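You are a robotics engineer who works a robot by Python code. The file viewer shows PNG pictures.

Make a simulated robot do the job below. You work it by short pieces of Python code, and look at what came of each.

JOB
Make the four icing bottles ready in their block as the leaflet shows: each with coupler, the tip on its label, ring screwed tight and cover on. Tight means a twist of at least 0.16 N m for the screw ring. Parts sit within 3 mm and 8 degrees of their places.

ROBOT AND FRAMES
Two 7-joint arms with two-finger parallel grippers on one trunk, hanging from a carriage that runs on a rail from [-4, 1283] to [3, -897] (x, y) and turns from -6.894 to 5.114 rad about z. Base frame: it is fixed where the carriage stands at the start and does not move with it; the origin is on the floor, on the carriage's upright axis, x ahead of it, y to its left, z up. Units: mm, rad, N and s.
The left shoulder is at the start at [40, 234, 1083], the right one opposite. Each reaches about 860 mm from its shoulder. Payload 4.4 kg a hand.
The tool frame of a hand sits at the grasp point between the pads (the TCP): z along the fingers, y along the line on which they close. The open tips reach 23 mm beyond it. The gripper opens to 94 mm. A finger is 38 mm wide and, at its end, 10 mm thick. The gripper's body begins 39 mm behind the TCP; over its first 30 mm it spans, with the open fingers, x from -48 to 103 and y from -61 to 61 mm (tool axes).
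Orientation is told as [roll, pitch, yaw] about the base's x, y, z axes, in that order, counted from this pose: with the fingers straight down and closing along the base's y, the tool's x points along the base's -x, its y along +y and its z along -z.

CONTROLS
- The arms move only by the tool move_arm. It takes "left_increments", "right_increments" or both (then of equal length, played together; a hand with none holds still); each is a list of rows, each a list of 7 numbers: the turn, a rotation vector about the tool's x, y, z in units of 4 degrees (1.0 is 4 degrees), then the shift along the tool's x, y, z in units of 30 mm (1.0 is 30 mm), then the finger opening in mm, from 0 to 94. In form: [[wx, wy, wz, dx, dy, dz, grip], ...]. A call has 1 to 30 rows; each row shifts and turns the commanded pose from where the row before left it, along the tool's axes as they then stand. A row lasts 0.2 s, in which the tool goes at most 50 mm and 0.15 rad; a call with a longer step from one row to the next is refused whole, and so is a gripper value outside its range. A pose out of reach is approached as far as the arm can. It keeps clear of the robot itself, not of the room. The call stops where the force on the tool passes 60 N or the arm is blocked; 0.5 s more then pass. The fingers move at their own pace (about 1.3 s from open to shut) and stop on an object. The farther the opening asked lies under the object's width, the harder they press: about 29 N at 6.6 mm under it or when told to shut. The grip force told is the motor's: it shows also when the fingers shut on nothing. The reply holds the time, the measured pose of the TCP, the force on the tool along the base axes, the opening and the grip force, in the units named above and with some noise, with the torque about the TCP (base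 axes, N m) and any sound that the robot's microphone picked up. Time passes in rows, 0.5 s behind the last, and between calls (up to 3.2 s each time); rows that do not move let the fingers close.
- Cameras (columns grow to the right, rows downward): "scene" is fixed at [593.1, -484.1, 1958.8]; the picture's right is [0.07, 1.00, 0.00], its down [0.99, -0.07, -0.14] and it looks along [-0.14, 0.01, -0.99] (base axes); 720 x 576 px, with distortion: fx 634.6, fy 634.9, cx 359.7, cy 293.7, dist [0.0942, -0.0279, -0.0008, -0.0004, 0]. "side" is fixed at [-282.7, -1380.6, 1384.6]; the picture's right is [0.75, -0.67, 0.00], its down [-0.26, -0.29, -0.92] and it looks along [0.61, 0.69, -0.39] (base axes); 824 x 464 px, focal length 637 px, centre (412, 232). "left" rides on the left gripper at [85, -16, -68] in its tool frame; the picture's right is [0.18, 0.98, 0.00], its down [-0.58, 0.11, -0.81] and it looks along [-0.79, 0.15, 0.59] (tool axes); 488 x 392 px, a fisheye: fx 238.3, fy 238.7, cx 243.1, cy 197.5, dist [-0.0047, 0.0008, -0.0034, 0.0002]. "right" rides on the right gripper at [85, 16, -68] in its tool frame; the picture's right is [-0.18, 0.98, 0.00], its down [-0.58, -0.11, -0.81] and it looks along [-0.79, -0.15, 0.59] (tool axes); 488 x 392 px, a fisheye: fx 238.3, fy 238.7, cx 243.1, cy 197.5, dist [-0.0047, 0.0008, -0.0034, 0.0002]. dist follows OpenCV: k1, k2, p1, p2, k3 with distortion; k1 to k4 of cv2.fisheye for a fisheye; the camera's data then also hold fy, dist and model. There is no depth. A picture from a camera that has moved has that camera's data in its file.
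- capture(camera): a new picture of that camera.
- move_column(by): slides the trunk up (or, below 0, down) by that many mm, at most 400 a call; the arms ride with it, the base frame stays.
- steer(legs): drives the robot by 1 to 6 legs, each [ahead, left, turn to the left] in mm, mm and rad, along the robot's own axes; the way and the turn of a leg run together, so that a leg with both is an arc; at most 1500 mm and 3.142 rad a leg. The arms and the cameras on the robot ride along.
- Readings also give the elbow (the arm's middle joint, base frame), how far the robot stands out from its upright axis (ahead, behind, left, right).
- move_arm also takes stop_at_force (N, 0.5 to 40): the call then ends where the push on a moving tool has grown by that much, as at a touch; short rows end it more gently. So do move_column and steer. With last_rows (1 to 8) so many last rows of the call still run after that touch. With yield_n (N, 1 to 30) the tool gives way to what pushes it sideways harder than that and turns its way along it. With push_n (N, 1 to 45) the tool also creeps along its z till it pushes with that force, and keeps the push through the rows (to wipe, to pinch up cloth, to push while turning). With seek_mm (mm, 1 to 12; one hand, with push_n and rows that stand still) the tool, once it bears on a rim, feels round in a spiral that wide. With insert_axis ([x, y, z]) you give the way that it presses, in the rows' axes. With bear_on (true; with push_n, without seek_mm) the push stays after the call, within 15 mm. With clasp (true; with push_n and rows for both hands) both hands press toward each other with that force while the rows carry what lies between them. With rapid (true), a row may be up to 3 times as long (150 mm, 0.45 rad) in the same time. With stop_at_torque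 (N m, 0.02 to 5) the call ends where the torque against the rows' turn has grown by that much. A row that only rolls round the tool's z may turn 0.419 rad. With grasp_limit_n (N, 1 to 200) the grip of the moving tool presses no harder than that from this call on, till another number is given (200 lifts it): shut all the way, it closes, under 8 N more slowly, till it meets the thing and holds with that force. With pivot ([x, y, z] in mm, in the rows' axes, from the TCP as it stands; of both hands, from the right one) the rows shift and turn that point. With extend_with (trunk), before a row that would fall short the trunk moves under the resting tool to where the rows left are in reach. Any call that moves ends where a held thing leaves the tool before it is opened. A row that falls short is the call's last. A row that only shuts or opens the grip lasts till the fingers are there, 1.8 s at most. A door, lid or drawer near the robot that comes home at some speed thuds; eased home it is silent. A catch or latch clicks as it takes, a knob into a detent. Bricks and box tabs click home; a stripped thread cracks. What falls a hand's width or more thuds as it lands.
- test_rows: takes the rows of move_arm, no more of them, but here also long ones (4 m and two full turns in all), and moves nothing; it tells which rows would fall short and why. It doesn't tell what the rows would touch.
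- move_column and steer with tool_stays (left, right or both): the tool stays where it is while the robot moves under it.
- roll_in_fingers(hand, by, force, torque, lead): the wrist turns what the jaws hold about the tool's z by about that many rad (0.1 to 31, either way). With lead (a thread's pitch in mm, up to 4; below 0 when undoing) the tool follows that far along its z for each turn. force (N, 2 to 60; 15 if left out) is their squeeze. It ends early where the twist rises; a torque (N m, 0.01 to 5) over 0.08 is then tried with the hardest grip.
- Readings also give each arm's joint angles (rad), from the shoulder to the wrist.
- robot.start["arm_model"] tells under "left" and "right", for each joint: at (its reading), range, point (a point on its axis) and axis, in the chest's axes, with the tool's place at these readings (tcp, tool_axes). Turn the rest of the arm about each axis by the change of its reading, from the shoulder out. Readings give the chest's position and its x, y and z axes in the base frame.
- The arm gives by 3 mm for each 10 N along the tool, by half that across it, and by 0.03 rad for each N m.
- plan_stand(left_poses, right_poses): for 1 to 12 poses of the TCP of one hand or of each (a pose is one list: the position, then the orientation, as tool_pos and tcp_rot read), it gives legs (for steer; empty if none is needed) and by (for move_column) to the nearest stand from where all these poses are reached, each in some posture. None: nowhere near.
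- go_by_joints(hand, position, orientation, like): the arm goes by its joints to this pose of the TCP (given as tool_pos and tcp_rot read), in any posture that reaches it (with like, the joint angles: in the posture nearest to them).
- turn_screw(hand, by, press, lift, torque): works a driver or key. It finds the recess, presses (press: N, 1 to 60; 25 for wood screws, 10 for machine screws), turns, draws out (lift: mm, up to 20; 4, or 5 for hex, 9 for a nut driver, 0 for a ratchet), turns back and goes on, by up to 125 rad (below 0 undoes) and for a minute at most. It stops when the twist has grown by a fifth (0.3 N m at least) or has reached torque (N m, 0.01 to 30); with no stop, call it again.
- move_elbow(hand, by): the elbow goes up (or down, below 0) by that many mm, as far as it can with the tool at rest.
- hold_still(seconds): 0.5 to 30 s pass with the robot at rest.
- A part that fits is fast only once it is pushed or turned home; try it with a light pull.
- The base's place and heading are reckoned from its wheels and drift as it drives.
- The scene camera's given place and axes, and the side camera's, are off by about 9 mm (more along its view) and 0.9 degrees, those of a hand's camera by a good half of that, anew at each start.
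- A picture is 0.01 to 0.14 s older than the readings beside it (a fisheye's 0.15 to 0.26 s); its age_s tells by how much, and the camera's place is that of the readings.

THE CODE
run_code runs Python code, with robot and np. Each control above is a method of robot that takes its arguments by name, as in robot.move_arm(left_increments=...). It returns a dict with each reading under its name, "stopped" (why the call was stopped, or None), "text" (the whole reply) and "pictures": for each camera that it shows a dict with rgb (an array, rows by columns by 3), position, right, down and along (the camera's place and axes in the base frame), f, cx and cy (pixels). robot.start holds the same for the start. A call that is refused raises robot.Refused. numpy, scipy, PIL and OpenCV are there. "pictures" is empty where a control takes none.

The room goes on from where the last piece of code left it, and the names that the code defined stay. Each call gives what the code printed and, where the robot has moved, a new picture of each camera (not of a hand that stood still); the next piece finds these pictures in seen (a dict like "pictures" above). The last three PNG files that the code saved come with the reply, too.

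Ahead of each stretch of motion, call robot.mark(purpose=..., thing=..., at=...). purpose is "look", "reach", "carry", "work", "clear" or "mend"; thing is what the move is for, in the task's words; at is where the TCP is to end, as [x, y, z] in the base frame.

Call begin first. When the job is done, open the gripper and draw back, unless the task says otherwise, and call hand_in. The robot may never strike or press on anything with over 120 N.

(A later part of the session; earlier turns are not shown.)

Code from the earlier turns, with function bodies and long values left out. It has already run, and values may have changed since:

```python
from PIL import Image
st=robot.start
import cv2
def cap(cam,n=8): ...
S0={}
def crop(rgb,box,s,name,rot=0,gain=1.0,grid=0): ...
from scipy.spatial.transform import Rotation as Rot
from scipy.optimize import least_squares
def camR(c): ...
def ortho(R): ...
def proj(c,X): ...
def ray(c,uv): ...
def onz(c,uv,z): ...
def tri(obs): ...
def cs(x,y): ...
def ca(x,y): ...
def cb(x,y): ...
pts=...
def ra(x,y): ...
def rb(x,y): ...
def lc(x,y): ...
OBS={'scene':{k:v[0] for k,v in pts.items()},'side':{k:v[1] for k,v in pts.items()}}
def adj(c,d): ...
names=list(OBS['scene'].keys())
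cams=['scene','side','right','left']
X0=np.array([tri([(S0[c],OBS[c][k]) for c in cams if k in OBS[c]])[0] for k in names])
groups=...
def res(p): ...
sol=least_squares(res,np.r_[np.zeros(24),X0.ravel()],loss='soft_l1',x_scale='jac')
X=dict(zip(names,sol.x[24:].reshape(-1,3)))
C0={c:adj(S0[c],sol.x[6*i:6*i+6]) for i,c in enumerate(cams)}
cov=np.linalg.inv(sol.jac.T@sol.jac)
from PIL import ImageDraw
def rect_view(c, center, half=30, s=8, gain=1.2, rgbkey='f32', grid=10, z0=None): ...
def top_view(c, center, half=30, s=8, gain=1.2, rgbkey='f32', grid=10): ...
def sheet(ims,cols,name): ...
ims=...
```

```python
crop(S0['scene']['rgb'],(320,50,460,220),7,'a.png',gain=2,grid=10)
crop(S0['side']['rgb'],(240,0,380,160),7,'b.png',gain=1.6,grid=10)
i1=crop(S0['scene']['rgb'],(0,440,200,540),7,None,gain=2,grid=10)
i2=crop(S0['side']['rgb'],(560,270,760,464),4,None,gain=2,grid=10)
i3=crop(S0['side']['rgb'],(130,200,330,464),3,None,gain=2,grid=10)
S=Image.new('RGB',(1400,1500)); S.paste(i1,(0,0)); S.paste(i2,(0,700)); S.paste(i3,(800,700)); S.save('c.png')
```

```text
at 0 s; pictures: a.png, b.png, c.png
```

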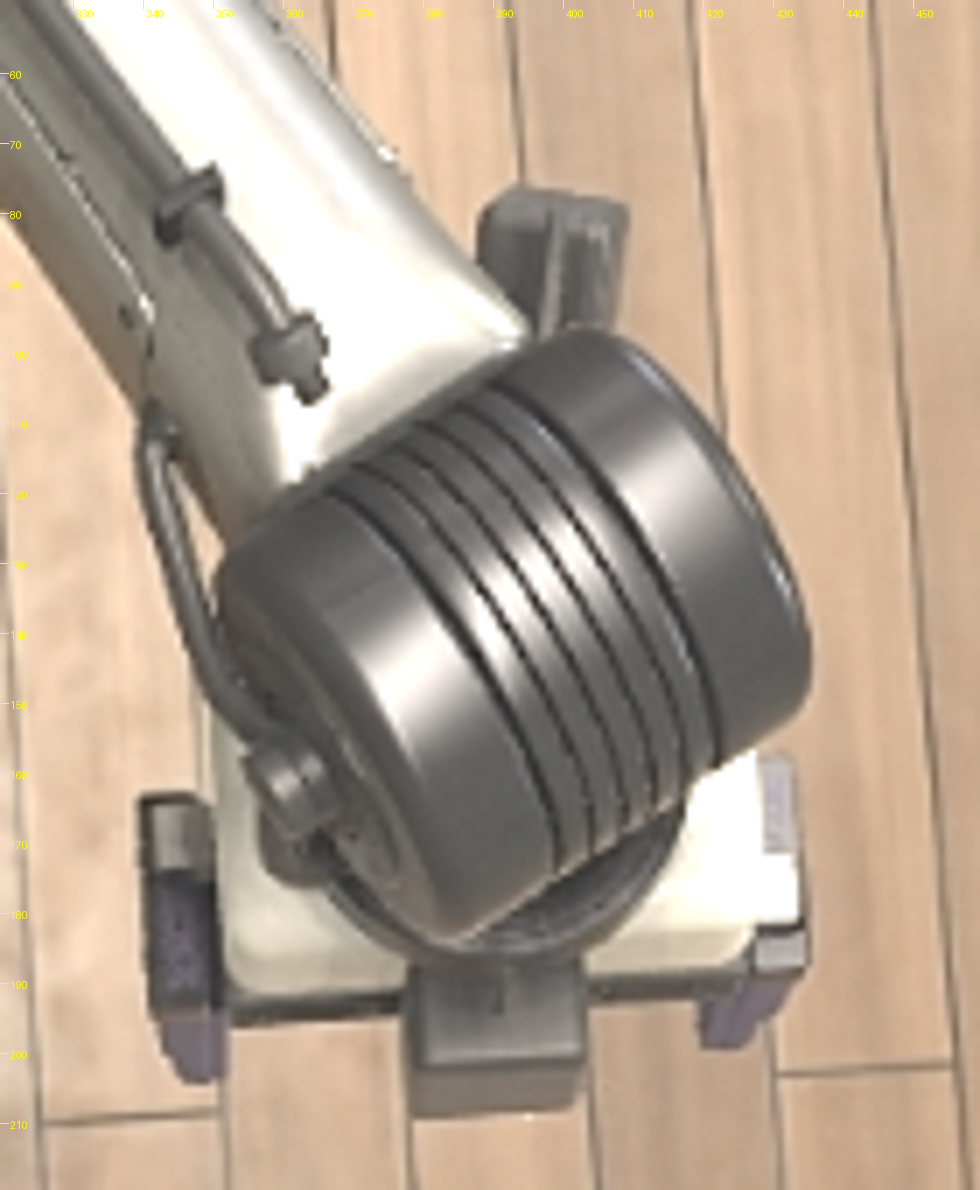

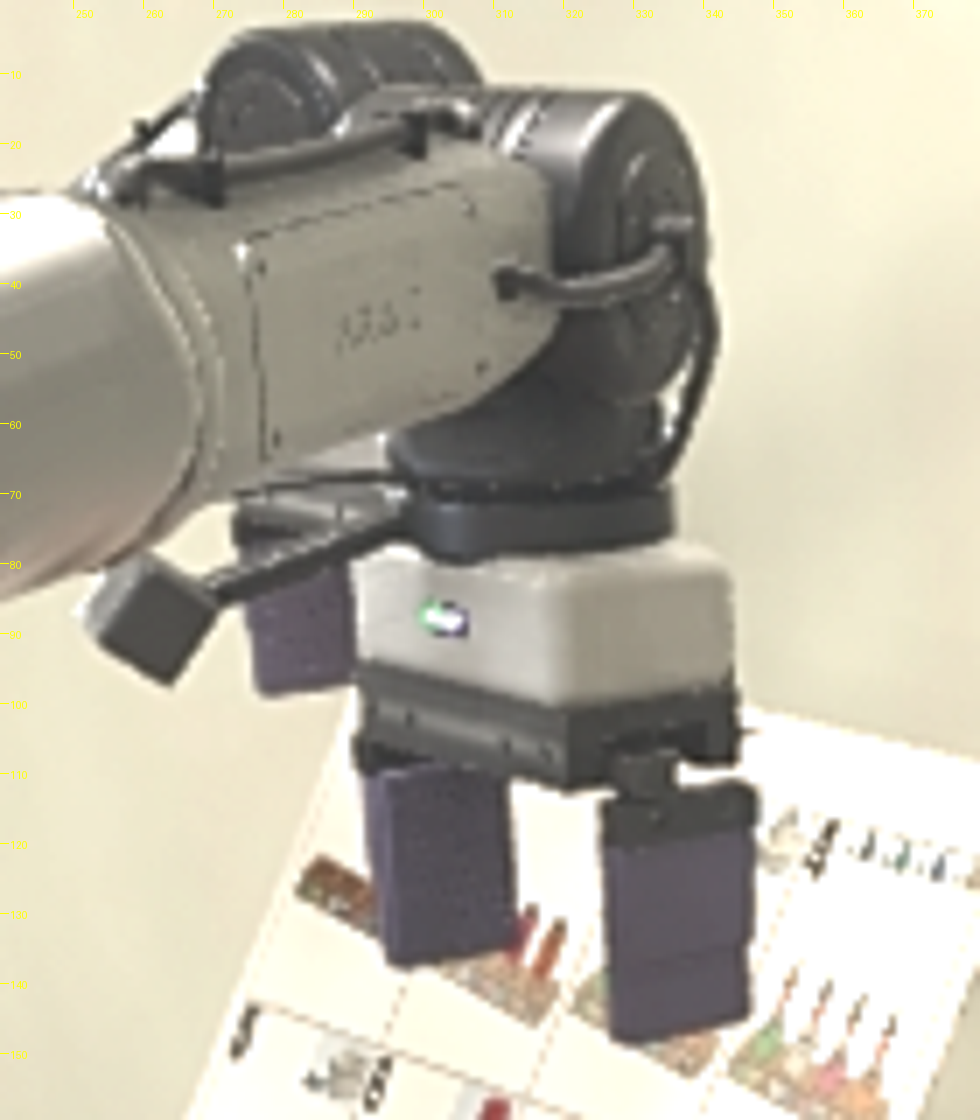

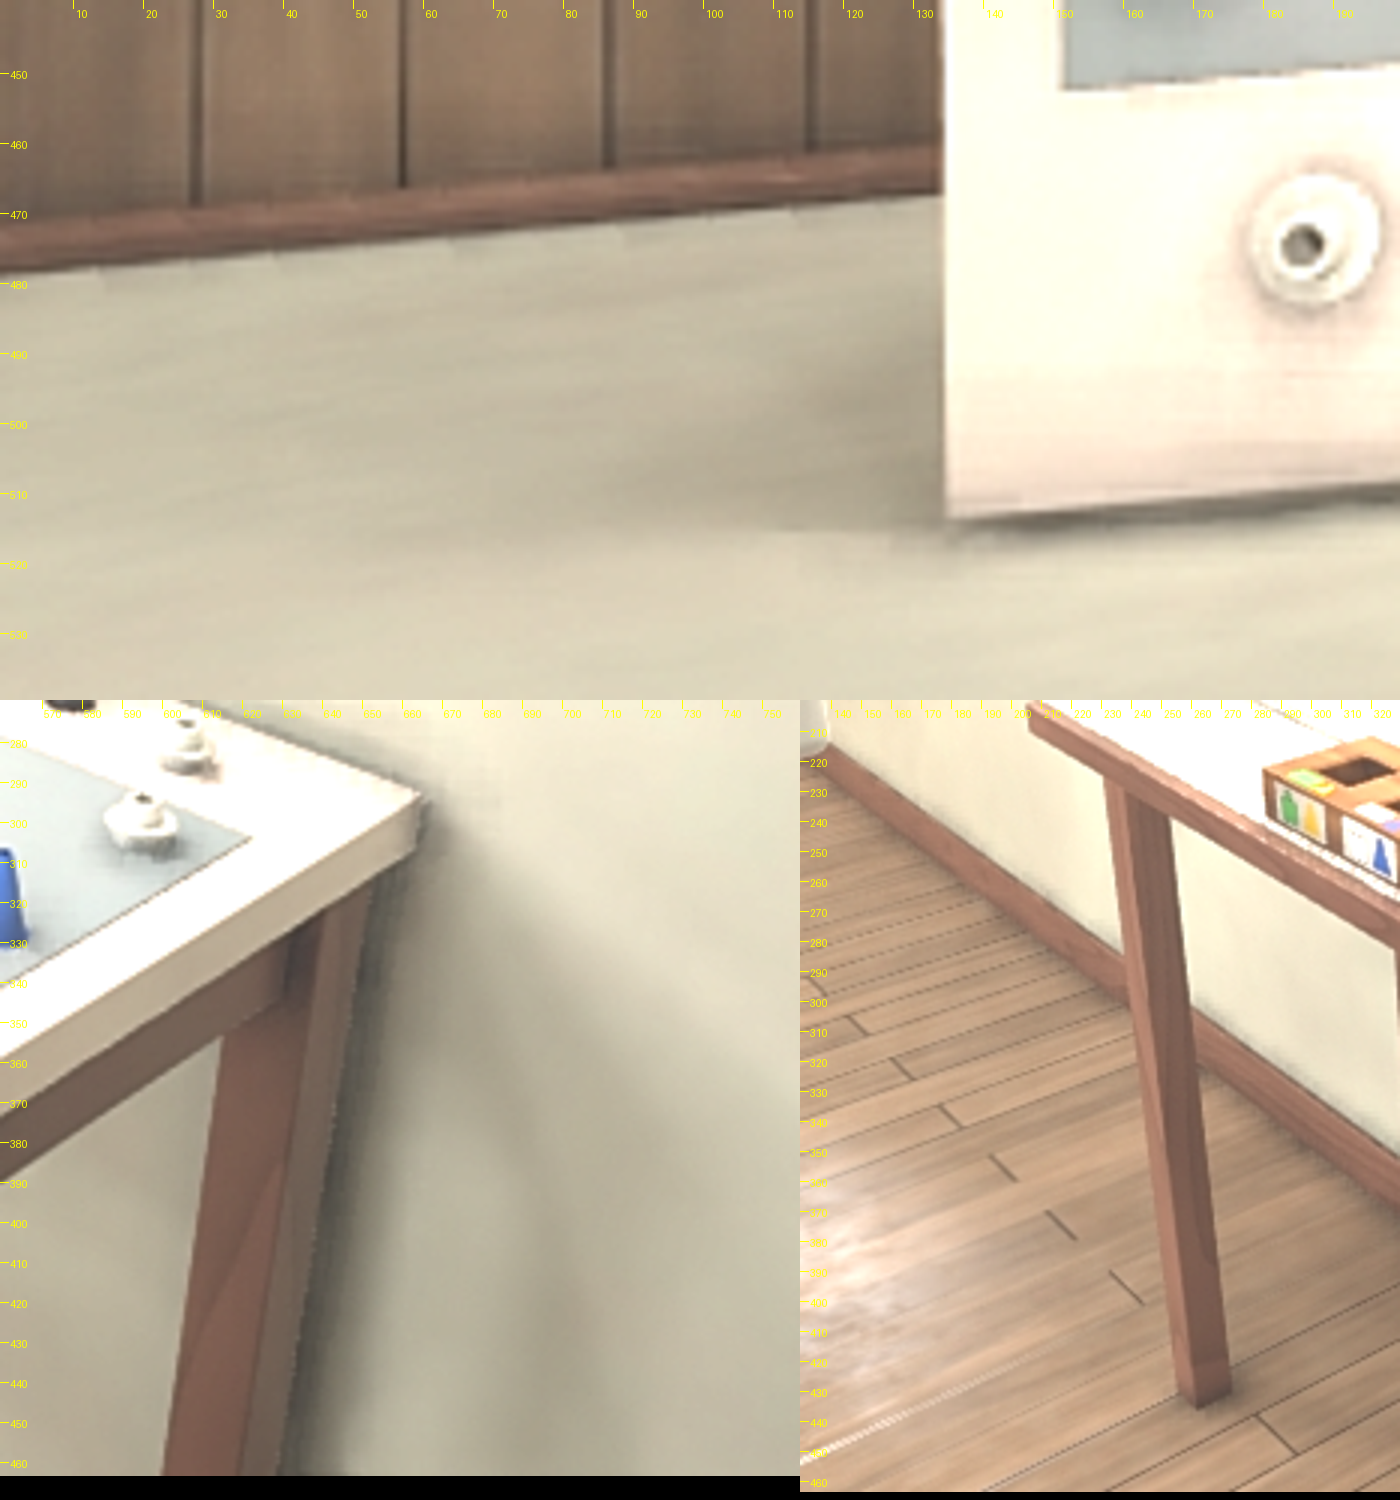

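```python
print('skirting foot',onz(C0['scene'],[(0,471.3),(133,459.7)],0), onz(C0['side'],[(130+(1100-800)/3,200+(990-700)/3),(130+(1380-800)/3,200+(1200-700)/3)],0))
for z in (70,90): print('skirting top',z,onz(C0['scene'],[(0,478.3),(133,467)],z))
print('leaflet top corner',tri([(C0['scene'],(720-960/6,450-150/6)),(C0['side'],(240+1050/7,90+148/7))]))
print('leaflet bottom corner',onz(C0['scene'],[cs(1383,320),cs(1425,707)],800))
R0=np.diag([-1.,1,-1])
def rpy2R(r): return Rot.from_euler('xyz',r).as_matrix()@R0
def R2rpy(R): return Rot.from_matrix(R@R0.T).as_euler('xyz')
def overlay(c,box,s,lines,gain=1.5,name=None,grid=0,color=(0,255,255)):
    im=crop(c['rgb'],box,s,None,gain=gain,grid=grid); d=ImageDraw.Draw(im)
    for L in lines:
        L=np.array(L,float)
        if len(L)<12: L=np.concatenate([np.linspace(L[i],L[i+1],8) for i in range(len(L)-1)])
        uv=(proj(c,L)-np.array(box[:2])+0.5)*s
        d.line([tuple(x) for x in uv],fill=color)
    if name: im.save(name)
    return im
def fingers(p,R,w):
    out=[]
    for sg in (1,-1):
        a=sg*w/2; b=sg*(w/2+10)
        out+= [[(-19,a,-28),(-19,a,23),(19,a,23),(19,a,-28)],[(-19,a,23),(-19,b,23),(19,b,23),(19,a,23)]]
    return [np.array(L)@R.T+p for L in out]
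p=np.array(st['right_tool_pos']); R=rpy2R(st['right_tcp_rot'])
F=fingers(p,R,93.8)
i1=overlay(C0['side'],(270,80,360,160),8,F); i2=overlay(C0['scene'],(330,150,440,220),7,F,gain=2)
sheet([i1,i2],2,'a.png')
overlay(C0['right'],(70,100,430,330),4,F,gain=2,name='b.png')
def pose(x,y,z,yaw=0,pitch=0): return [x,y,z,0,pitch,yaw]
poses=[pose(739,-790,830),pose(756,-711,830),pose(404,-842,825),pose(390,-770,825),pose(442,-219,870),pose(445,-489,870),pose(732,-352,870),pose(564,-284,870),pose(442,-219,980)]
print(robot.plan_stand(right_poses=poses))
```

```text
skirting foot [[  796.05 -1540.22     0.  ]
 [  794.63 -1162.98     0.  ]] [[ 786.66 1091.92    0.  ]
 [ 792.77  350.32    0.  ]]
skirting top 70 [[  807.62 -1502.12    70.  ]
 [  807.37 -1138.93    70.  ]]
skirting top 90 [[  805.28 -1491.37    90.  ]
 [  805.04 -1132.01    90.  ]]
leaflet top corner (array([ 675.46, -210.46, 1064.15]), [array([-0.3,  0.4]), array([-0.3, -0. ])])
leaflet bottom corner [[ 523.46 -211.62  800.  ]
 [ 715.3  -209.91  800.  ]]
{'stopped': None, 'text': 'legs: [[1.6, -522.0, 0.0], [0.0, 0.0, 1.047]]\nby: 100.0', 'legs': [[1.6, -522.0, 0.0], [0.0, 0.0, 1.047]], 'by': 100.0, 'pictures': {}}
at 0 s; pictures: scene, side, a.png, b.png
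```

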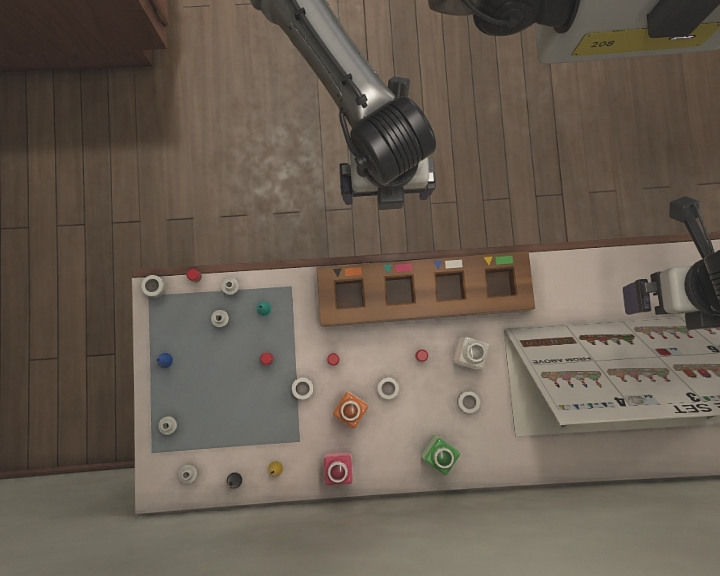

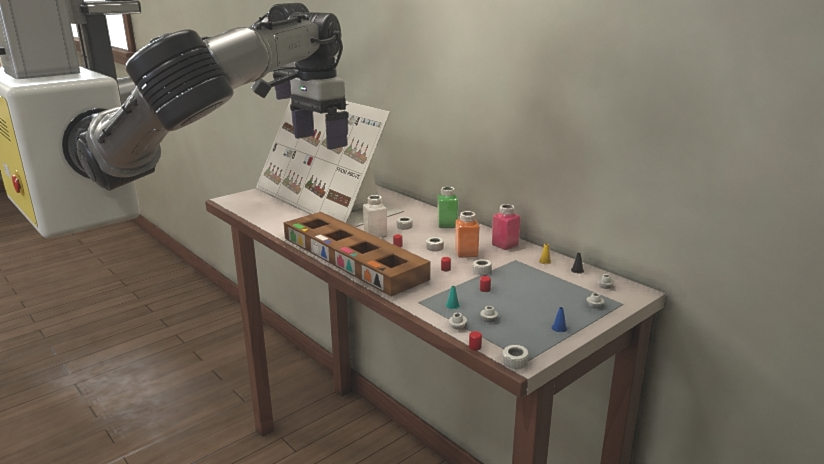

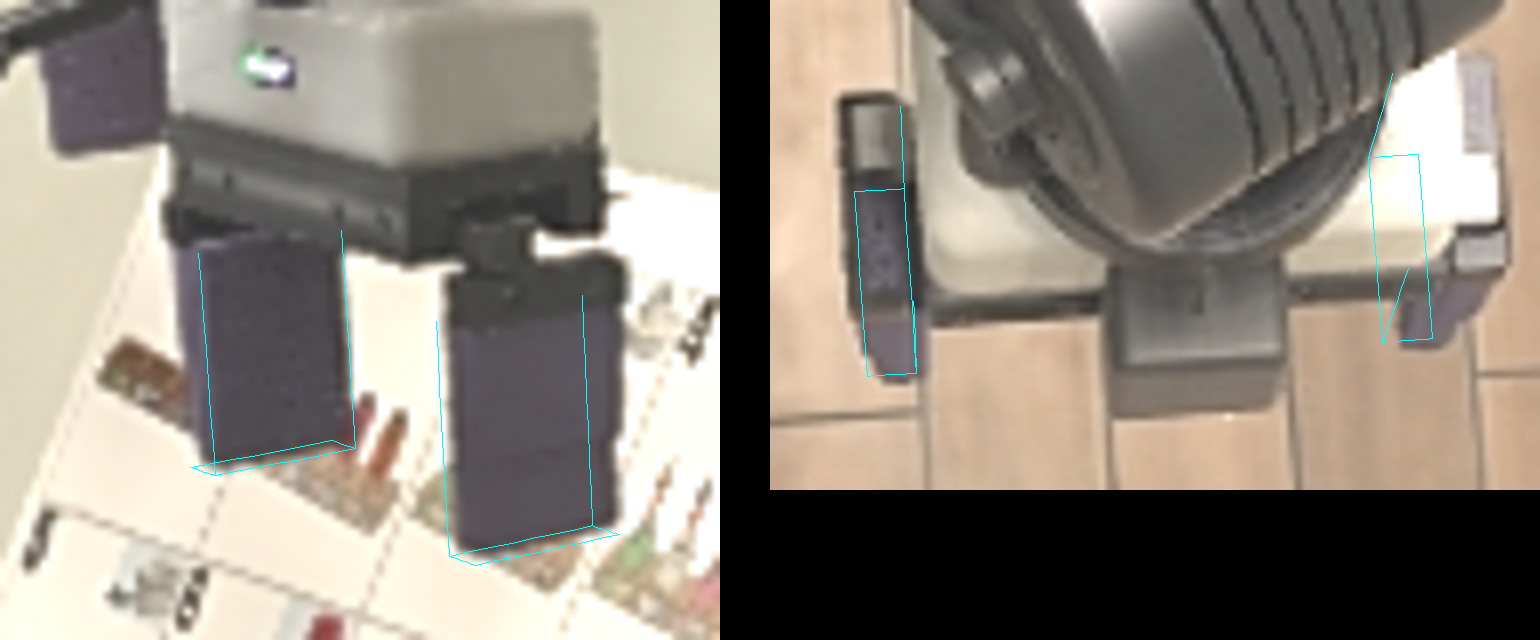

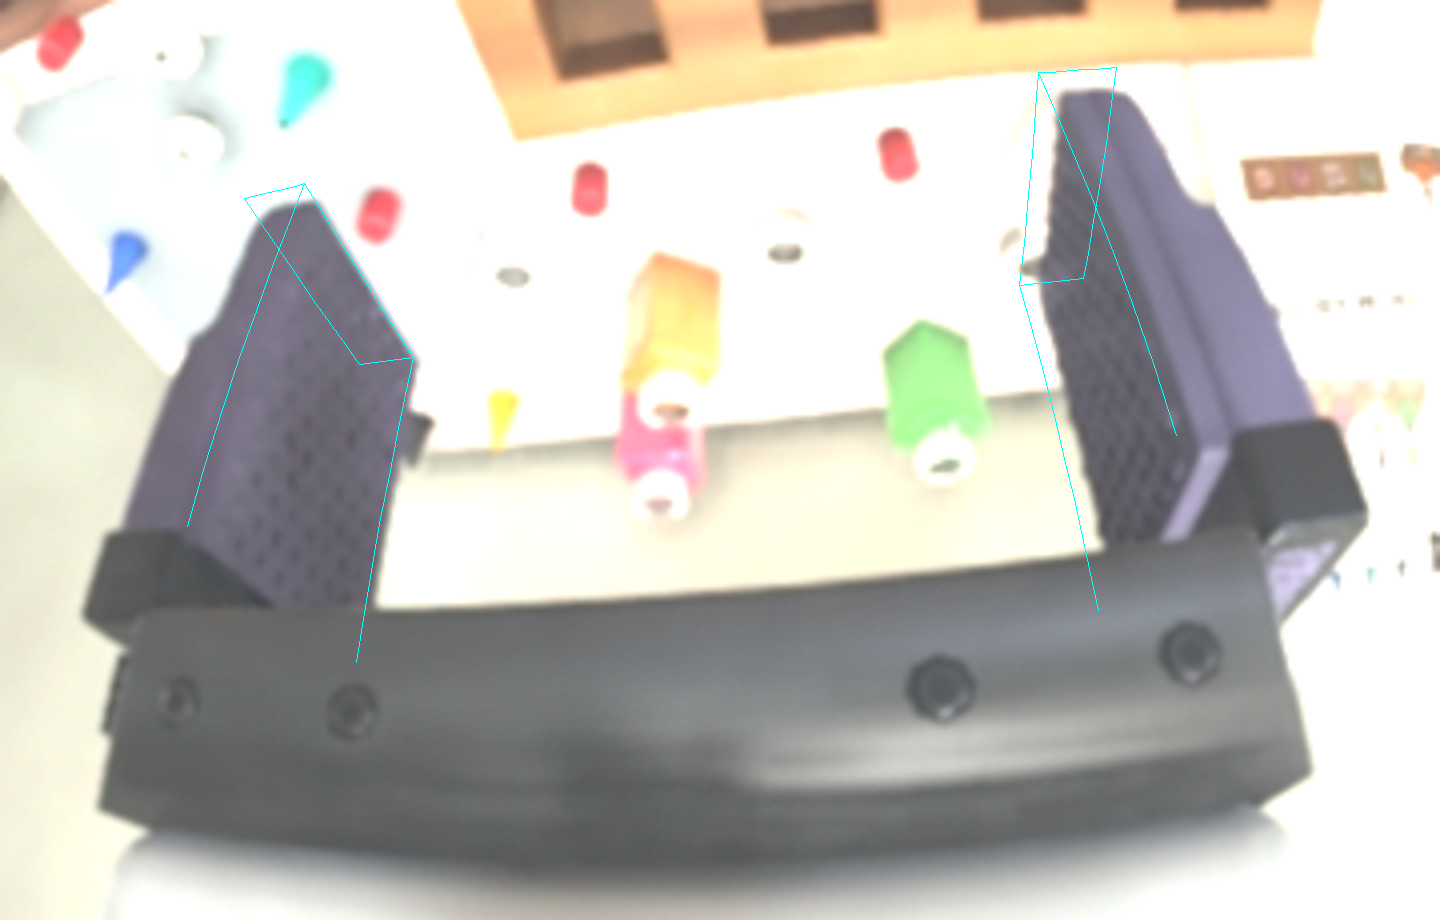

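```python
AM=st['arm_model']
def fk(q,side='right',allp=False):
    m=AM[side]; R=np.eye(3); t=np.zeros(3); ps=[]; ax=[]
    for i in range(7):
        a=np.array(m['axis'][i]); a=a/np.linalg.norm(a); p=np.array(m['point'][i])
        ps.append(R@p+t); ax.append(R@a)
        Ri=Rot.from_rotvec(a*(q[i]-m['at'][i])).as_matrix()
        t=R@(p-Ri@p)+t; R=R@Ri
    P=R@np.array(m['tcp'])+t; RR=R@np.array(m['tool_axes']).T
    return (P,RR,np.array(ps),np.array(ax)) if allp else (P,RR)
rng=np.array(AM['right']['range'])
def ik(p,R,q0,it=60):
    q=np.array(q0,float); mid=rng.mean(1); hw=(rng[:,1]-rng[:,0])/2
    for k in range(it):
        P,RR,ps,ax=fk(q,allp=True)
        e=np.r_[(p-P)/300,Rot.from_matrix(R@RR.T).as_rotvec()]
        J=np.vstack([np.cross(ax,P-ps).T/300,ax.T])
        Jp=J.T@np.linalg.inv(J@J.T+1e-3*np.eye(6))
        g=-((q-mid)/hw)**5*0.3*(k<it-10)
        dq=Jp@e+(np.eye(7)-Jp@J)@g
        dq*=min(1,0.4/max(np.abs(dq).max(),1e-9)); q=np.clip(q+dq,rng[:,0],rng[:,1])
    return q,np.linalg.norm(e),ps
def toolR(yaw=0,tilt=0):
    # tilt>0: fingers lean away from the camera side (forward)
    return Rot.from_euler('z',yaw).as_matrix()@Rot.from_euler('y',-tilt).as_matrix()@R0
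print(toolR(0,0.3)[:,2])
T={'green':(732,-352,870,0.8,0.3),'greenb':(732,-352,870,-0.75,0.3),'white':(565,-284,870,-0.3,0),'pink':(743,-527,870,0,0.2),'orange':(647,-500,870,-0.65,0),'c4':(739,-790,835,0,0.2),'black':(756,-711,835,0,0.3),'r1':(405,-843,825,0,0),'v1':(390,-770,830,0,0),'teal':(459,-648,830,0,0),'pg':(442,-219,910,0,0),'pgH':(442,-219,980,0,0),'po':(445,-489,910,0,0),'poH':(445,-489,980,0,0),'poT':(445,-489,980,0,0.3)}
def evalstand(y,h,dz,verbose=False):
    Rz=Rot.from_euler('z',h).as_matrix(); c=np.array([0,y,1083+dz]); worst=9; 
    for k,(a,b,z,yw,tl) in T.items():
        q,e,ps=ik(Rz.T@(np.array([a,b,z])-c),Rz.T@toolR(yw,tl),AM['right']['at'])
        mg=np.minimum(q-rng[:,0],rng[:,1]-q); m=mg.min() if e<0.01 else -e
        worst=min(worst,m)
        if verbose: print(k,q,round(e,3),round(m,2),np.round(Rz@ps[3]+c))
    return worst
for h in (0.6,0.8,1.0):
    for y in (-350,-425,-500):
        Rz=Rot.from_euler('z',h).as_matrix()
        print(h,y,[round(evalstand(y,h,dz),2) for dz in (50,120,200)],'left hand',np.round(Rz@[508,-58,0]+[0,y,0]))
```

```text
[ 0.3   0.   -0.96]
0.6 -350 [np.float64(-0.24), np.float64(-0.34), np.float64(-0.68)] left hand [ 452. -111.    0.]
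0.6 -425 [np.float64(-0.36), np.float64(-0.56), np.float64(-0.86)] left hand [ 452. -186.    0.]
0.6 -500 [np.float64(-0.66), np.float64(-0.81), np.float64(-1.06)] left hand [ 452. -261.    0.]
0.8 -350 [np.float64(-0.42), np.float64(-0.38), np.float64(-0.46)] left hand [396. -26.   0.]
0.8 -425 [np.float64(-0.35), np.float64(-0.29), np.float64(-0.58)] left hand [ 396. -101.    0.]
0.8 -500 [np.float64(-0.26), np.float64(-0.44), np.float64(-0.75)] left hand [ 396. -176.    0.]
1.0 -350 [np.float64(-0.51), np.float64(-0.5), np.float64(-0.25)] left hand [323.  46.   0.]
1.0 -425 [np.float64(-0.53), np.float64(-0.49), np.float64(-0.38)] left hand [323. -29.   0.]
1.0 -500 [np.float64(-0.38), np.float64(-0.32), np.float64(-0.53)] left hand [ 323. -104.    0.]
at 0 s; pictures: none, as the robot has not moved
```

```python
evalstand(-425,0.8,120,True)
def wrist_ik(p,R,q0,n=200):
    return ik(p,R,q0,n)
import time
t=time.time()
seeds=[AM['right']['at'],[1.2,1.2,0.3,1.2,2.0,-1.3,0.5],[0.6,1.3,0.3,1.2,2.2,-1.2,0.5],[1.2,1.5,1.0,1.2,1.2,-1.3,0.5],[1.5,1.0,0.8,1.0,1.0,-1.3,0.],[0.8,1.0,-0.5,1.0,2.5,-1.3,0.5]]
Rz=Rot.from_euler('z',0.8).as_matrix(); c=np.array([0,-425,1203])
for k in ['c4','black','greenb','poT']:
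    a,b,z,yw,tl=T[k]
    for s in seeds:
        q,e,ps=ik(Rz.T@(np.array([a,b,z])-c),Rz.T@toolR(yw,tl),s); print(k,q,round(e,3),np.round(Rz@ps[3]+c))
print(time.time()-t)
P_,R_,ps,ax=fk(AM['right']['at'],allp=True); print(np.linalg.norm(ps[3]-ps[1]),np.linalg.norm(ps[5]-ps[3]))
```

```text
green [-1.15  2.34  0.3   1.48  1.94 -0.38  0.39] 0.118 -0.12 [ 563. -560. 1284.]
greenb [-1.15  2.52  0.29  1.38  1.88 -0.76  2.08] 0.232 -0.23 [ 553. -497. 1301.]
white [-1.15  2.54  0.41  1.78  1.81 -0.62  1.96] 0.092 -0.09 [ 550. -486. 1305.]
pink [ 0.38  1.32 -0.62  1.55  1.16 -1.23  0.98] 0.0 0.78 [ 498. -762. 1108.]
orange [ 0.3   1.36 -0.61  1.8   1.3  -1.33  1.8 ] 0.0 0.68 [ 493. -775. 1119.]
c4 [ 0.53  1.67 -1.39  1.29  1.92 -0.6   0.31] 0.0 0.89 [ 466. -821. 1213.]
black [ 0.41  1.62 -1.15  1.41  1.51 -0.61  0.72] 0.0 0.95 [ 476. -810. 1198.]
r1 [ 0.58  2.03 -2.1   2.07  0.69 -0.16  1.46] 0.0 0.44 [ 382. -867. 1312.]
v1 [ 0.47  1.98 -1.94  2.27  0.37 -0.35  1.88] 0.0 0.25 [ 405. -854. 1308.]
teal [ 0.28  1.82 -1.38  2.29  0.86 -0.64  1.67] 0.0 0.22 [ 453. -826. 1266.]
pg [-1.15  2.57  0.69  1.98  1.61 -0.81  2.13] 0.182 -0.18 [ 544. -470. 1313.]
pgH [-1.11  2.57  0.79  2.03  1.73 -0.95  2.06] 0.006 0.0 [ 540. -472. 1327.]
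po [ 0.12  1.52 -0.63  2.48  1.13 -1.31  1.79] 0.0 0.03 [ 484. -798. 1170.]
poH [-0.08  1.74 -0.28  2.51  1.37 -1.23  1.8 ] 0.071 -0.07 [ 486. -793. 1257.]
poT [ 0.06  1.63 -0.42  2.51  0.98 -1.48  1.98] 0.285 -0.29 [ 484. -800. 1212.]
c4 [ 0.53  1.67 -1.39  1.29  1.92 -0.6   0.31] 0.0 [ 466. -821. 1213.]
c4 [-0.42  0.95  0.69  1.29  0.95 -1.38  0.18] 0.0 [ 382. -823. 1009.]
c4 [-0.44  0.97  0.68  1.29  0.97 -1.36  0.19] 0.0 [ 382. -826. 1014.]
c4 [ 0.59  0.49  1.44  1.29 -0.4  -1.67 -0.76] 0.0 [ 466. -574.  943.]
c4 [-0.32  0.89  0.74  1.29  0.84 -1.46  0.12] 0.0 [ 380. -805.  986.]
c4 [ 0.31  1.68 -1.21  1.29  1.96 -0.58  0.29] 0.0 [ 470. -816. 1218.]
black [ 0.41  1.62 -1.15  1.41  1.51 -0.61  0.72] 0.0 [ 476. -810. 1198.]
black [-0.33  0.96  0.51  1.41  0.87 -1.3   0.39] 0.0 [ 396. -807. 1004.]
black [-0.37  1.01  0.47  1.41  0.93 -1.25  0.44] 0.0 [ 400. -816. 1019.]
black [ 0.55  0.36  1.28  1.41 -0.28 -1.63 -0.59] 0.0 [ 440. -538.  918.]
black [-0.17  0.81  0.63  1.41  0.69 -1.45  0.25] 0.0 [ 388. -770.  958.]
black [ 0.09  1.63 -0.86  1.41  1.53 -0.59  0.72] 0.0 [ 479. -806. 1203.]
greenb [-1.15  2.52  0.29  1.38  1.88 -0.76  2.08] 0.232 [ 553. -497. 1301.]
greenb [ 0.99  0.93 -1.16  1.37  0.98 -1.54  1.95] 0.0 [ 548. -605. 1078.]
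greenb [-1.15  2.52  0.29  1.38  1.88 -0.76  2.08] 0.232 [ 553. -497. 1301.]
greenb [ 0.83 -0.15  0.87  1.36 -0.9  -1.6   0.69] 0.0 [ 376. -330.  965.]
greenb [ 0.81 -0.12  0.83  1.36 -0.86 -1.63  0.72] 0.0 [ 377. -339.  959.]
greenb [ 1.11  0.96 -1.36  1.37  1.07 -1.47  2.  ] 0.0 [ 555. -604. 1102.]
poT [ 0.06  1.63 -0.42  2.51  0.98 -1.48  1.98] 0.285 [ 484. -800. 1212.]
poT [-0.49  1.46  0.2   2.51  0.98 -1.63  1.89] 0.275 [ 470. -812. 1157.]
poT [-0.49  1.46  0.2   2.51  0.98 -1.63  1.89] 0.275 [ 470. -812. 1157.]
poT [-0.49  1.46  0.2   2.51  0.98 -1.63  1.89] 0.275 [ 470. -812. 1157.]
poT [-0.49  1.46  0.2   2.51  0.98 -1.63  1.89] 0.275 [ 470. -812. 1157.]
poT [-0.19  1.69 -0.21  2.51  0.98 -1.42  2.03] 0.29 [ 489. -792. 1236.]
0.9783563613891602
375.81914533456114 326.9813603250192
at 0 s; pictures: none, as the robot has not moved
```

```python
def row(p0,Ra,p1,Rb,g):
    w=Rot.from_matrix(Ra.T@Rb).as_rotvec()/np.radians(4); d=Ra.T@(np.array(p1,float)-p0)/30
    return [*map(float,w),*map(float,d),float(g)]
def testroute(way,stand=None,p=None,R=None):
    if stand is not None:
        y,h=stand; Rz=Rot.from_euler('z',h).as_matrix()
        way=[(Rz.T@(np.array(a,float)-[0,y,0]),Rz.T@b) for a,b in way]
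    rows=[]
    for a,b in way:
        rows.append(row(p,R,a,b,60)); p,R=np.array(a,float),b
    return robot.test_rows(right_increments=rows)
pR=np.array(st['right_tool_pos']); RR=rpy2R(st['right_tcp_rot'])
def W(x,y,z,yaw=0,tilt=0): return ((x,y,z),toolR(yaw,tilt))
routes=[[W(732,-352,960,0.8,0.3),W(732,-352,870,0.8,0.3),W(732,-352,990,0.8,0.3),W(442,-219,960,0,0.3),W(442,-219,875,0,0.3),W(442,-219,940,0,0.3),W(565,-284,940,-0.3),W(565,-284,875,-0.3),W(443,-309,950),W(743,-527,950,0,0.2),W(743,-527,875,0,0.2),W(444,-399,950,0,0.2)],
[W(445,-489,960),W(445,-489,880),W(739,-790,900,0,0.2),W(739,-790,830,0,0.2),W(445,-489,960,0,0.2),W(756,-711,830,0,0.3),W(445,-489,980,0,0.3),W(405,-843,825),W(442,-219,980),W(390,-770,825)]]
for stand in [(-380,0.4),(-340,0.3),(-420,0.5)]:
    for rt in routes:
        try: print(stand,testroute(rt,stand,pR,RR)['text'])
        except Exception as e: print(stand,'ERR',e)
```

```text
(-380, 0.4) right hand would fall short: row 1, 2, 3, 4, 5, 6, 7, 8, 9, 10 (row 1: joint 1, 2 at its end (1 is at the shoulder); short by 10.0 mm and 0.017 rad; another posture of the arm reaches the last pose; with extend_with the robot looks for a place from which the rows are in reach)
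(-380, 0.4) right hand would fall short: row 8, 9, 10 (row 8: joint 4 at its end (1 is at the shoulder); short by 353.0 mm and 0.262 rad; another posture of the arm reaches the last pose; with extend_with the robot looks for a place from which the rows are in reach)
(-340, 0.3) right hand would fall short: row 1, 2, 3, 4, 5, 6, 7, 8, 9, 10 (row 1: joint 1, 2 at its end (1 is at the shoulder); short by 35.0 mm and 0.035 rad; another posture of the arm reaches the last pose; with extend_with the robot looks for a place from which the rows are in reach)
(-340, 0.3) right hand would fall short: row 4, 9 (row 4: joint 1 at its end (1 is at the shoulder); short by 6.0 mm and 0.0 rad; another posture of the arm reaches the last pose; with extend_with the robot looks for a place from which the rows are in reach)
(-420, 0.5) right hand would fall short: row 2, 3, 4, 5, 6, 7, 8, 9, 10 (row 2: joint 1, 2 at its end (1 is at the shoulder); short by 46.0 mm and 0.0 rad; another posture of the arm reaches the last pose; with extend_with the robot looks for a place from which the rows are in reach)
(-420, 0.5) right hand would fall short: row 8, 9, 10 (row 8: joint 4 at its end (1 is at the shoulder); short by 385.0 mm and 0.297 rad; another posture of the arm reaches the last pose; with extend_with the robot looks for a place from which the rows are in reach)
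at 0 s; pictures: scene, side
```

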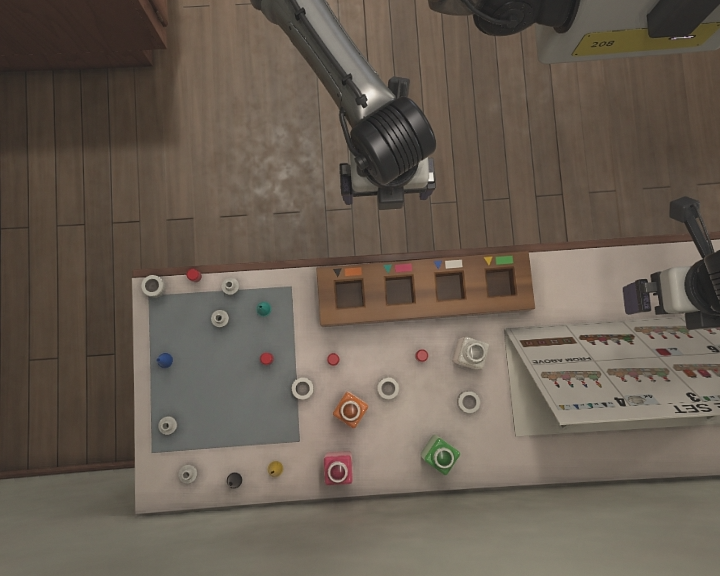

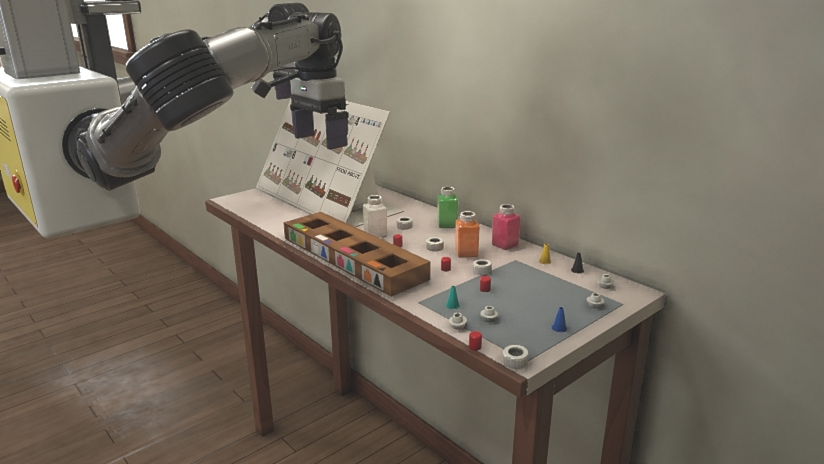

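```python
def ik2(p,R,q0,qn,it=80,wn=np.array([1,1,1,0,0.2,0.2,0])):
    q=np.array(q0,float)
    for k in range(it):
        P,RR,ps,ax=fk(q,allp=True)
        e=np.r_[(p-P)/300,Rot.from_matrix(R@RR.T).as_rotvec()]
        J=np.vstack([np.cross(ax,P-ps).T/300,ax.T])
        Jp=J.T@np.linalg.inv(J@J.T+1e-3*np.eye(6))
        g=-(q-qn)*wn*0.2*(k<it-10)
        dq=Jp@e+(np.eye(7)-Jp@J)@g
        dq*=min(1,0.4/max(np.abs(dq).max(),1e-9)); q=np.clip(q+dq,rng[:,0],rng[:,1])
    return q,np.linalg.norm(e),ps
qn=np.array([0.7,1.0,-0.9,1.5,1.1,-1.3,1.0])
for (y,h,dz) in [(-430,0.35,60),(-430,0.35,130),(-400,0.3,90)]:
    print(y,h,dz); Rz=Rot.from_euler('z',h).as_matrix(); c=np.array([0,y,1083+dz])
    for k,(a,b,z,yw,tl) in T.items():
        q,e,ps=ik2(Rz.T@(np.array([a,b,z])-c),Rz.T@toolR(yw,tl),qn,qn)
        print('  ',k,q,round(e,3),np.round(Rz@ps[3]+c))
```

```text
-430 0.35 60
   green [ 1.12  0.33 -0.95  1.01  0.95 -1.4   0.05] 0.0 [ 465. -614. 1001.]
   greenb [ 1.2   0.16 -1.01  0.79  0.66 -1.64  1.58] 0.0 [ 462. -547. 1022.]
   white [ 1.04  0.24 -1.04  1.38  0.98 -1.81  1.58] 0.0 [ 448. -583.  971.]
   pink [ 1.04  0.63 -0.9   1.2   0.92 -1.56  0.73] 0.0 [ 453. -727. 1000.]
   orange [ 0.97  0.68 -0.91  1.49  1.09 -1.76  1.61] 0.0 [ 440. -749.  985.]
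   c4 [ 0.86  1.02 -0.82  1.12  1.14 -1.34  0.33] 0.0 [ 390. -865. 1019.]
   black [ 0.89  0.92 -0.84  1.2   1.01 -1.3   0.5 ] 0.0 [ 406. -835. 1005.]
   r1 [ 0.52  1.84 -1.27  2.16  1.34 -0.84  0.8 ] 0.0 [ 218. -992. 1210.]
   v1 [ 0.51  1.75 -1.19  2.32  1.19 -0.99  1.08] 0.0 [ 239. -990. 1181.]
   teal [ 0.59  1.29 -0.95  2.21  1.17 -1.44  1.21] 0.0 [ 319. -939. 1047.]
   pg [ 1.05  0.09 -1.1   1.6   1.02 -1.95  1.63] 0.0 [ 433. -529.  968.]
   pgH [ 1.18  0.09 -1.08  1.62  1.17 -2.01  1.7 ] 0.001 [ 452. -520. 1015.]
   po [ 0.85  0.81 -0.93  2.23  1.23 -1.91  1.56] 0.0 [ 412. -799.  975.]
   poH [ 1.    0.8  -0.88  2.26  1.41 -2.01  1.64] 0.0 [ 435. -787. 1009.]
   poT [ 1.02  0.81 -0.97  2.4   1.12 -2.01  1.67] 0.004 [ 436. -791. 1014.]
-430 0.35 130
   green [ 1.05  0.29 -0.97  0.89  0.92 -1.26 -0.01] 0.0 [ 453. -601. 1047.]
   greenb [ 1.14  0.1  -1.02  0.61  0.63 -1.47  1.55] 0.0 [ 448. -526. 1072.]
   white [ 0.96  0.22 -1.06  1.29  0.9  -1.69  1.52] 0.0 [ 431. -581. 1012.]
   pink [ 0.97  0.59 -0.93  1.1   0.88 -1.42  0.71] 0.0 [ 444. -716. 1045.]
   orange [ 0.89  0.65 -0.95  1.41  1.02 -1.63  1.57] 0.0 [ 428. -743. 1029.]
   c4 [ 0.81  0.95 -0.85  0.98  1.14 -1.2   0.28] 0.0 [ 392. -845. 1064.]
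   black [ 0.83  0.86 -0.88  1.06  1.   -1.15  0.46] 0.0 [ 405. -817. 1050.]
   r1 [ 0.4   1.7  -1.28  2.05  1.2  -0.75  0.88] 0.0 [ 247. -989. 1234.]
   v1 [ 0.4   1.61 -1.22  2.2   1.04 -0.91  1.14] 0.0 [ 261. -984. 1203.]
   teal [ 0.5   1.22 -1.03  2.09  1.04 -1.33  1.19] 0.0 [ 318. -928. 1086.]
   pg [ 0.94  0.1  -1.14  1.54  0.91 -1.84  1.56] 0.0 [ 413. -537. 1003.]
   pgH [ 1.05  0.09 -1.1   1.6   1.02 -1.95  1.63] 0.0 [ 433. -529. 1038.]
   po [ 0.73  0.81 -1.    2.17  1.06 -1.78  1.49] 0.0 [ 391. -807. 1019.]
   poH [ 0.85  0.81 -0.93  2.23  1.23 -1.91  1.56] 0.0 [ 412. -799. 1045.]
   poT [ 0.81  0.81 -0.97  2.37  0.89 -1.94  1.58] 0.0 [ 405. -800. 1035.]
-400 0.3 90
   green [ 1.09  0.31 -0.96  0.96  0.94 -1.34 -0.01] 0.0 [ 450. -599. 1020.]
   greenb [ 1.16  0.14 -1.02  0.75  0.64 -1.57  1.54] 0.0 [ 450. -533. 1040.]
   white [ 1.    0.24 -1.05  1.38  0.95 -1.77  1.52] 0.0 [ 431. -579.  985.]
   pink [ 1.02  0.59 -0.92  1.12  0.9  -1.49  0.66] 0.0 [ 438. -706. 1020.]
   orange [ 0.94  0.66 -0.93  1.44  1.06 -1.7   1.54] 0.0 [ 420. -734. 1004.]
   c4 [ 0.89  0.93 -0.83  0.96  1.12 -1.28  0.21] 0.0 [ 385. -826. 1037.]
   black [ 0.9   0.85 -0.86  1.06  1.01 -1.23  0.39] 0.0 [ 396. -802. 1024.]
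   r1 [ 0.48  1.76 -1.25  2.05  1.35 -0.82  0.71] 0.0 [ 208. -972. 1214.]
   v1 [ 0.48  1.68 -1.19  2.22  1.18 -0.95  0.98] 0.0 [ 223. -969. 1190.]
   teal [ 0.56  1.27 -0.98  2.13  1.13 -1.38  1.11] 0.0 [ 294. -920. 1066.]
   pg [ 0.99  0.11 -1.12  1.63  0.98 -1.92  1.58] 0.0 [ 419. -531.  978.]
   pgH [ 1.1   0.1  -1.08  1.67  1.11 -2.01  1.65] 0.0 [ 437. -521. 1017.]
   po [ 0.79  0.84 -0.96  2.21  1.16 -1.84  1.46] 0.0 [ 380. -801.  996.]
   poH [ 0.92  0.82 -0.89  2.25  1.33 -1.96  1.53] 0.0 [ 403. -791. 1024.]
   poT [ 0.89  0.83 -0.92  2.39  1.01 -1.98  1.54] 0.0 [ 397. -794. 1016.]
at 0 s; pictures: none, as the robot has not moved
```

```python
from scipy.spatial.transform import Slerp
LOG=[]
def show(r,side='right'):
    print('t',r.get('clock'),'stop:',r['stopped'],'| pos',r[side+'_tool_pos'],'rot',r[side+'_tcp_rot'],'F',r[side+'_force'],'T',r[side+'_torque'],'w',r[side+'_grip_width'],'ff',r[side+'_finger_force'])
    print('   q',r[side+'_joint angles'],'elbow',r[side+'_elbow'],'chest',r['chest position'])
    extra=[l for l in r['text'].split('\n') if not l.startswith(('left_','right_','clock','trunk','robot x','stands','chest'))]
    if extra: print('   ',extra)
    LOG.append(r)
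robot.mark(purpose='reach',thing='the icing bottles (take a stand in reach of block and parts)',at=[485,-665,1285])
r=robot.move_column(by=170); show(r)
r=robot.steer(legs=[[0,-420,0],[0,0,0.45]]); show(r); show(r,'left'); print(r['robot x, y, heading'])
```

```text
t 2.6 stop: None | pos [329.7, -430.9, 1283.8] rot [0.001, 0.001, 0.002] F [-0.1, 0.2, -1.0] T [0.0, -0.02, -0.01] w 93.7 ff 0.1
   q [0.209, 2.011, 0.101, 2.117, 2.107, -1.607, 0.531] elbow [37.6, -572.7, 1416.2] chest [0.1, 1.0, 1253.7]
t 6.6 stop: None | pos [484.5, -668.7, 1284.2] rot [-0.003, 0.001, 0.447] F [1.2, -1.8, 0.0] T [0.02, 0.01, -0.01] w 93.7 ff 0.0
   q [0.209, 2.012, 0.101, 2.115, 2.107, -1.609, 0.529] elbow [276.9, -923.3, 1418.2] chest [1.8, -422.0, 1253.3]
t 6.6 stop: None | pos [484.3, -256.1, 1280.9] rot [0.002, 0.001, 0.447] F [0.5, -0.7, -0.6] T [0.05, 0.02, -0.01] w 93.9 ff 0.2
   q [1.669, 0.042, -1.143, 1.367, 1.585, -2.014, 1.349] elbow [280.7, -44.2, 1304.8] chest [1.8, -422.0, 1253.3]
[3.9, -420.8, 0.444]
at 7 s; pictures: scene, right, left, side
```

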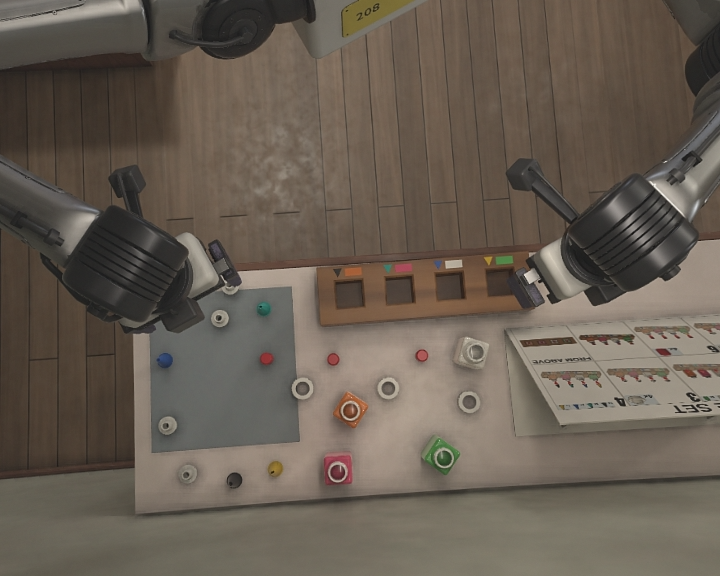

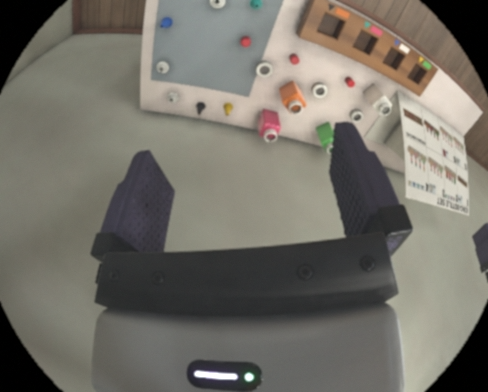

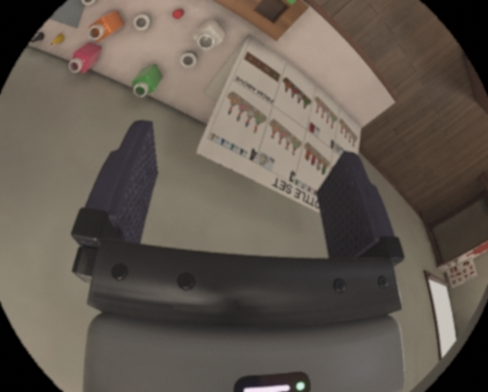

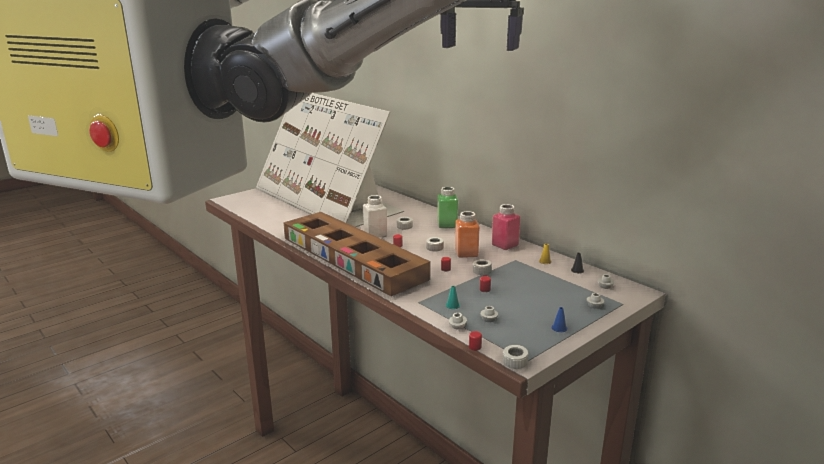

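```python
from scipy.ndimage import map_coordinates, gaussian_filter1d
MOUNT={}
def nominal_mount(side):
    # camera pose in tool frame, from the many readings at start
    return MOUNT[side]
def cap(cam,n=6):
    acc=None; ps=[]; Rs=[]
    for i in range(n):
        r=robot.capture(camera=cam); p=r['pictures'][cam]
        acc=p['rgb'].astype(np.float32) if acc is None else acc+p['rgb']
        ps.append(p['position']); Rs.append(camR(p))
    q=dict(p); q['rgb']=np.clip(acc/n+0.5,0,255).astype(np.uint8); q['f32']=acc/n
    q['position']=np.mean(ps,0); q['right'],q['down'],q['along']=ortho(np.mean(Rs,0)); q['sd']=np.std(ps,0); q['cam']=cam
    return q
S1={c:cap(c,8) for c in ['scene','side','left','right']}
print(S1['right']['sd'],S1['right']['position'],camR(S1['right']))
rr=robot.capture(camera='right'); print(rr.keys())
for rd,pc in [(st,st['pictures']['right']),(LOG[-1],seen['right']),(LOG[-1],S1['right']),(st,S0['right'])]:
    R=rpy2R(rd['right_tcp_rot']); print(R.T@(np.array(pc['position'])-rd['right_tool_pos']),np.array2string(camR(pc)@R,precision=4).replace('\n',''))
crop(S1['side']['rgb'],(250,85,400,225),8,'a.png')
crop(S1['left']['rgb'],(185,30,375,220),7,'b.png',rot=205,gain=1.5)
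```

```text
[0. 0. 0.] [ 402.2 -689.5 1352.8] [[-0.26  0.97  0.  ]
 [ 0.57  0.15  0.81]
 [ 0.78  0.21 -0.59]]
dict_keys(['stopped', 'text', 'taken', 'pictures'])
[ 85.93  17.14 -67.8 ] [[-0.1858  0.9826  0.0006] [-0.582  -0.1096 -0.8059] [-0.7918 -0.15    0.5922]]
[ 83.27  16.61 -68.57] [[-0.1829  0.9831 -0.0032] [-0.5813 -0.1108 -0.8061] [-0.7928 -0.1456  0.5918]]
[ 83.27  16.61 -68.57] [[-0.1829  0.9831 -0.0032] [-0.5814 -0.1108 -0.8061] [-0.7928 -0.1456  0.5918]]
[ 85.93  17.14 -67.8 ] [[-0.1858  0.9826  0.0006] [-0.582  -0.1096 -0.8059] [-0.7918 -0.15    0.5922]]
at 7 s; pictures: a.png, b.png
```

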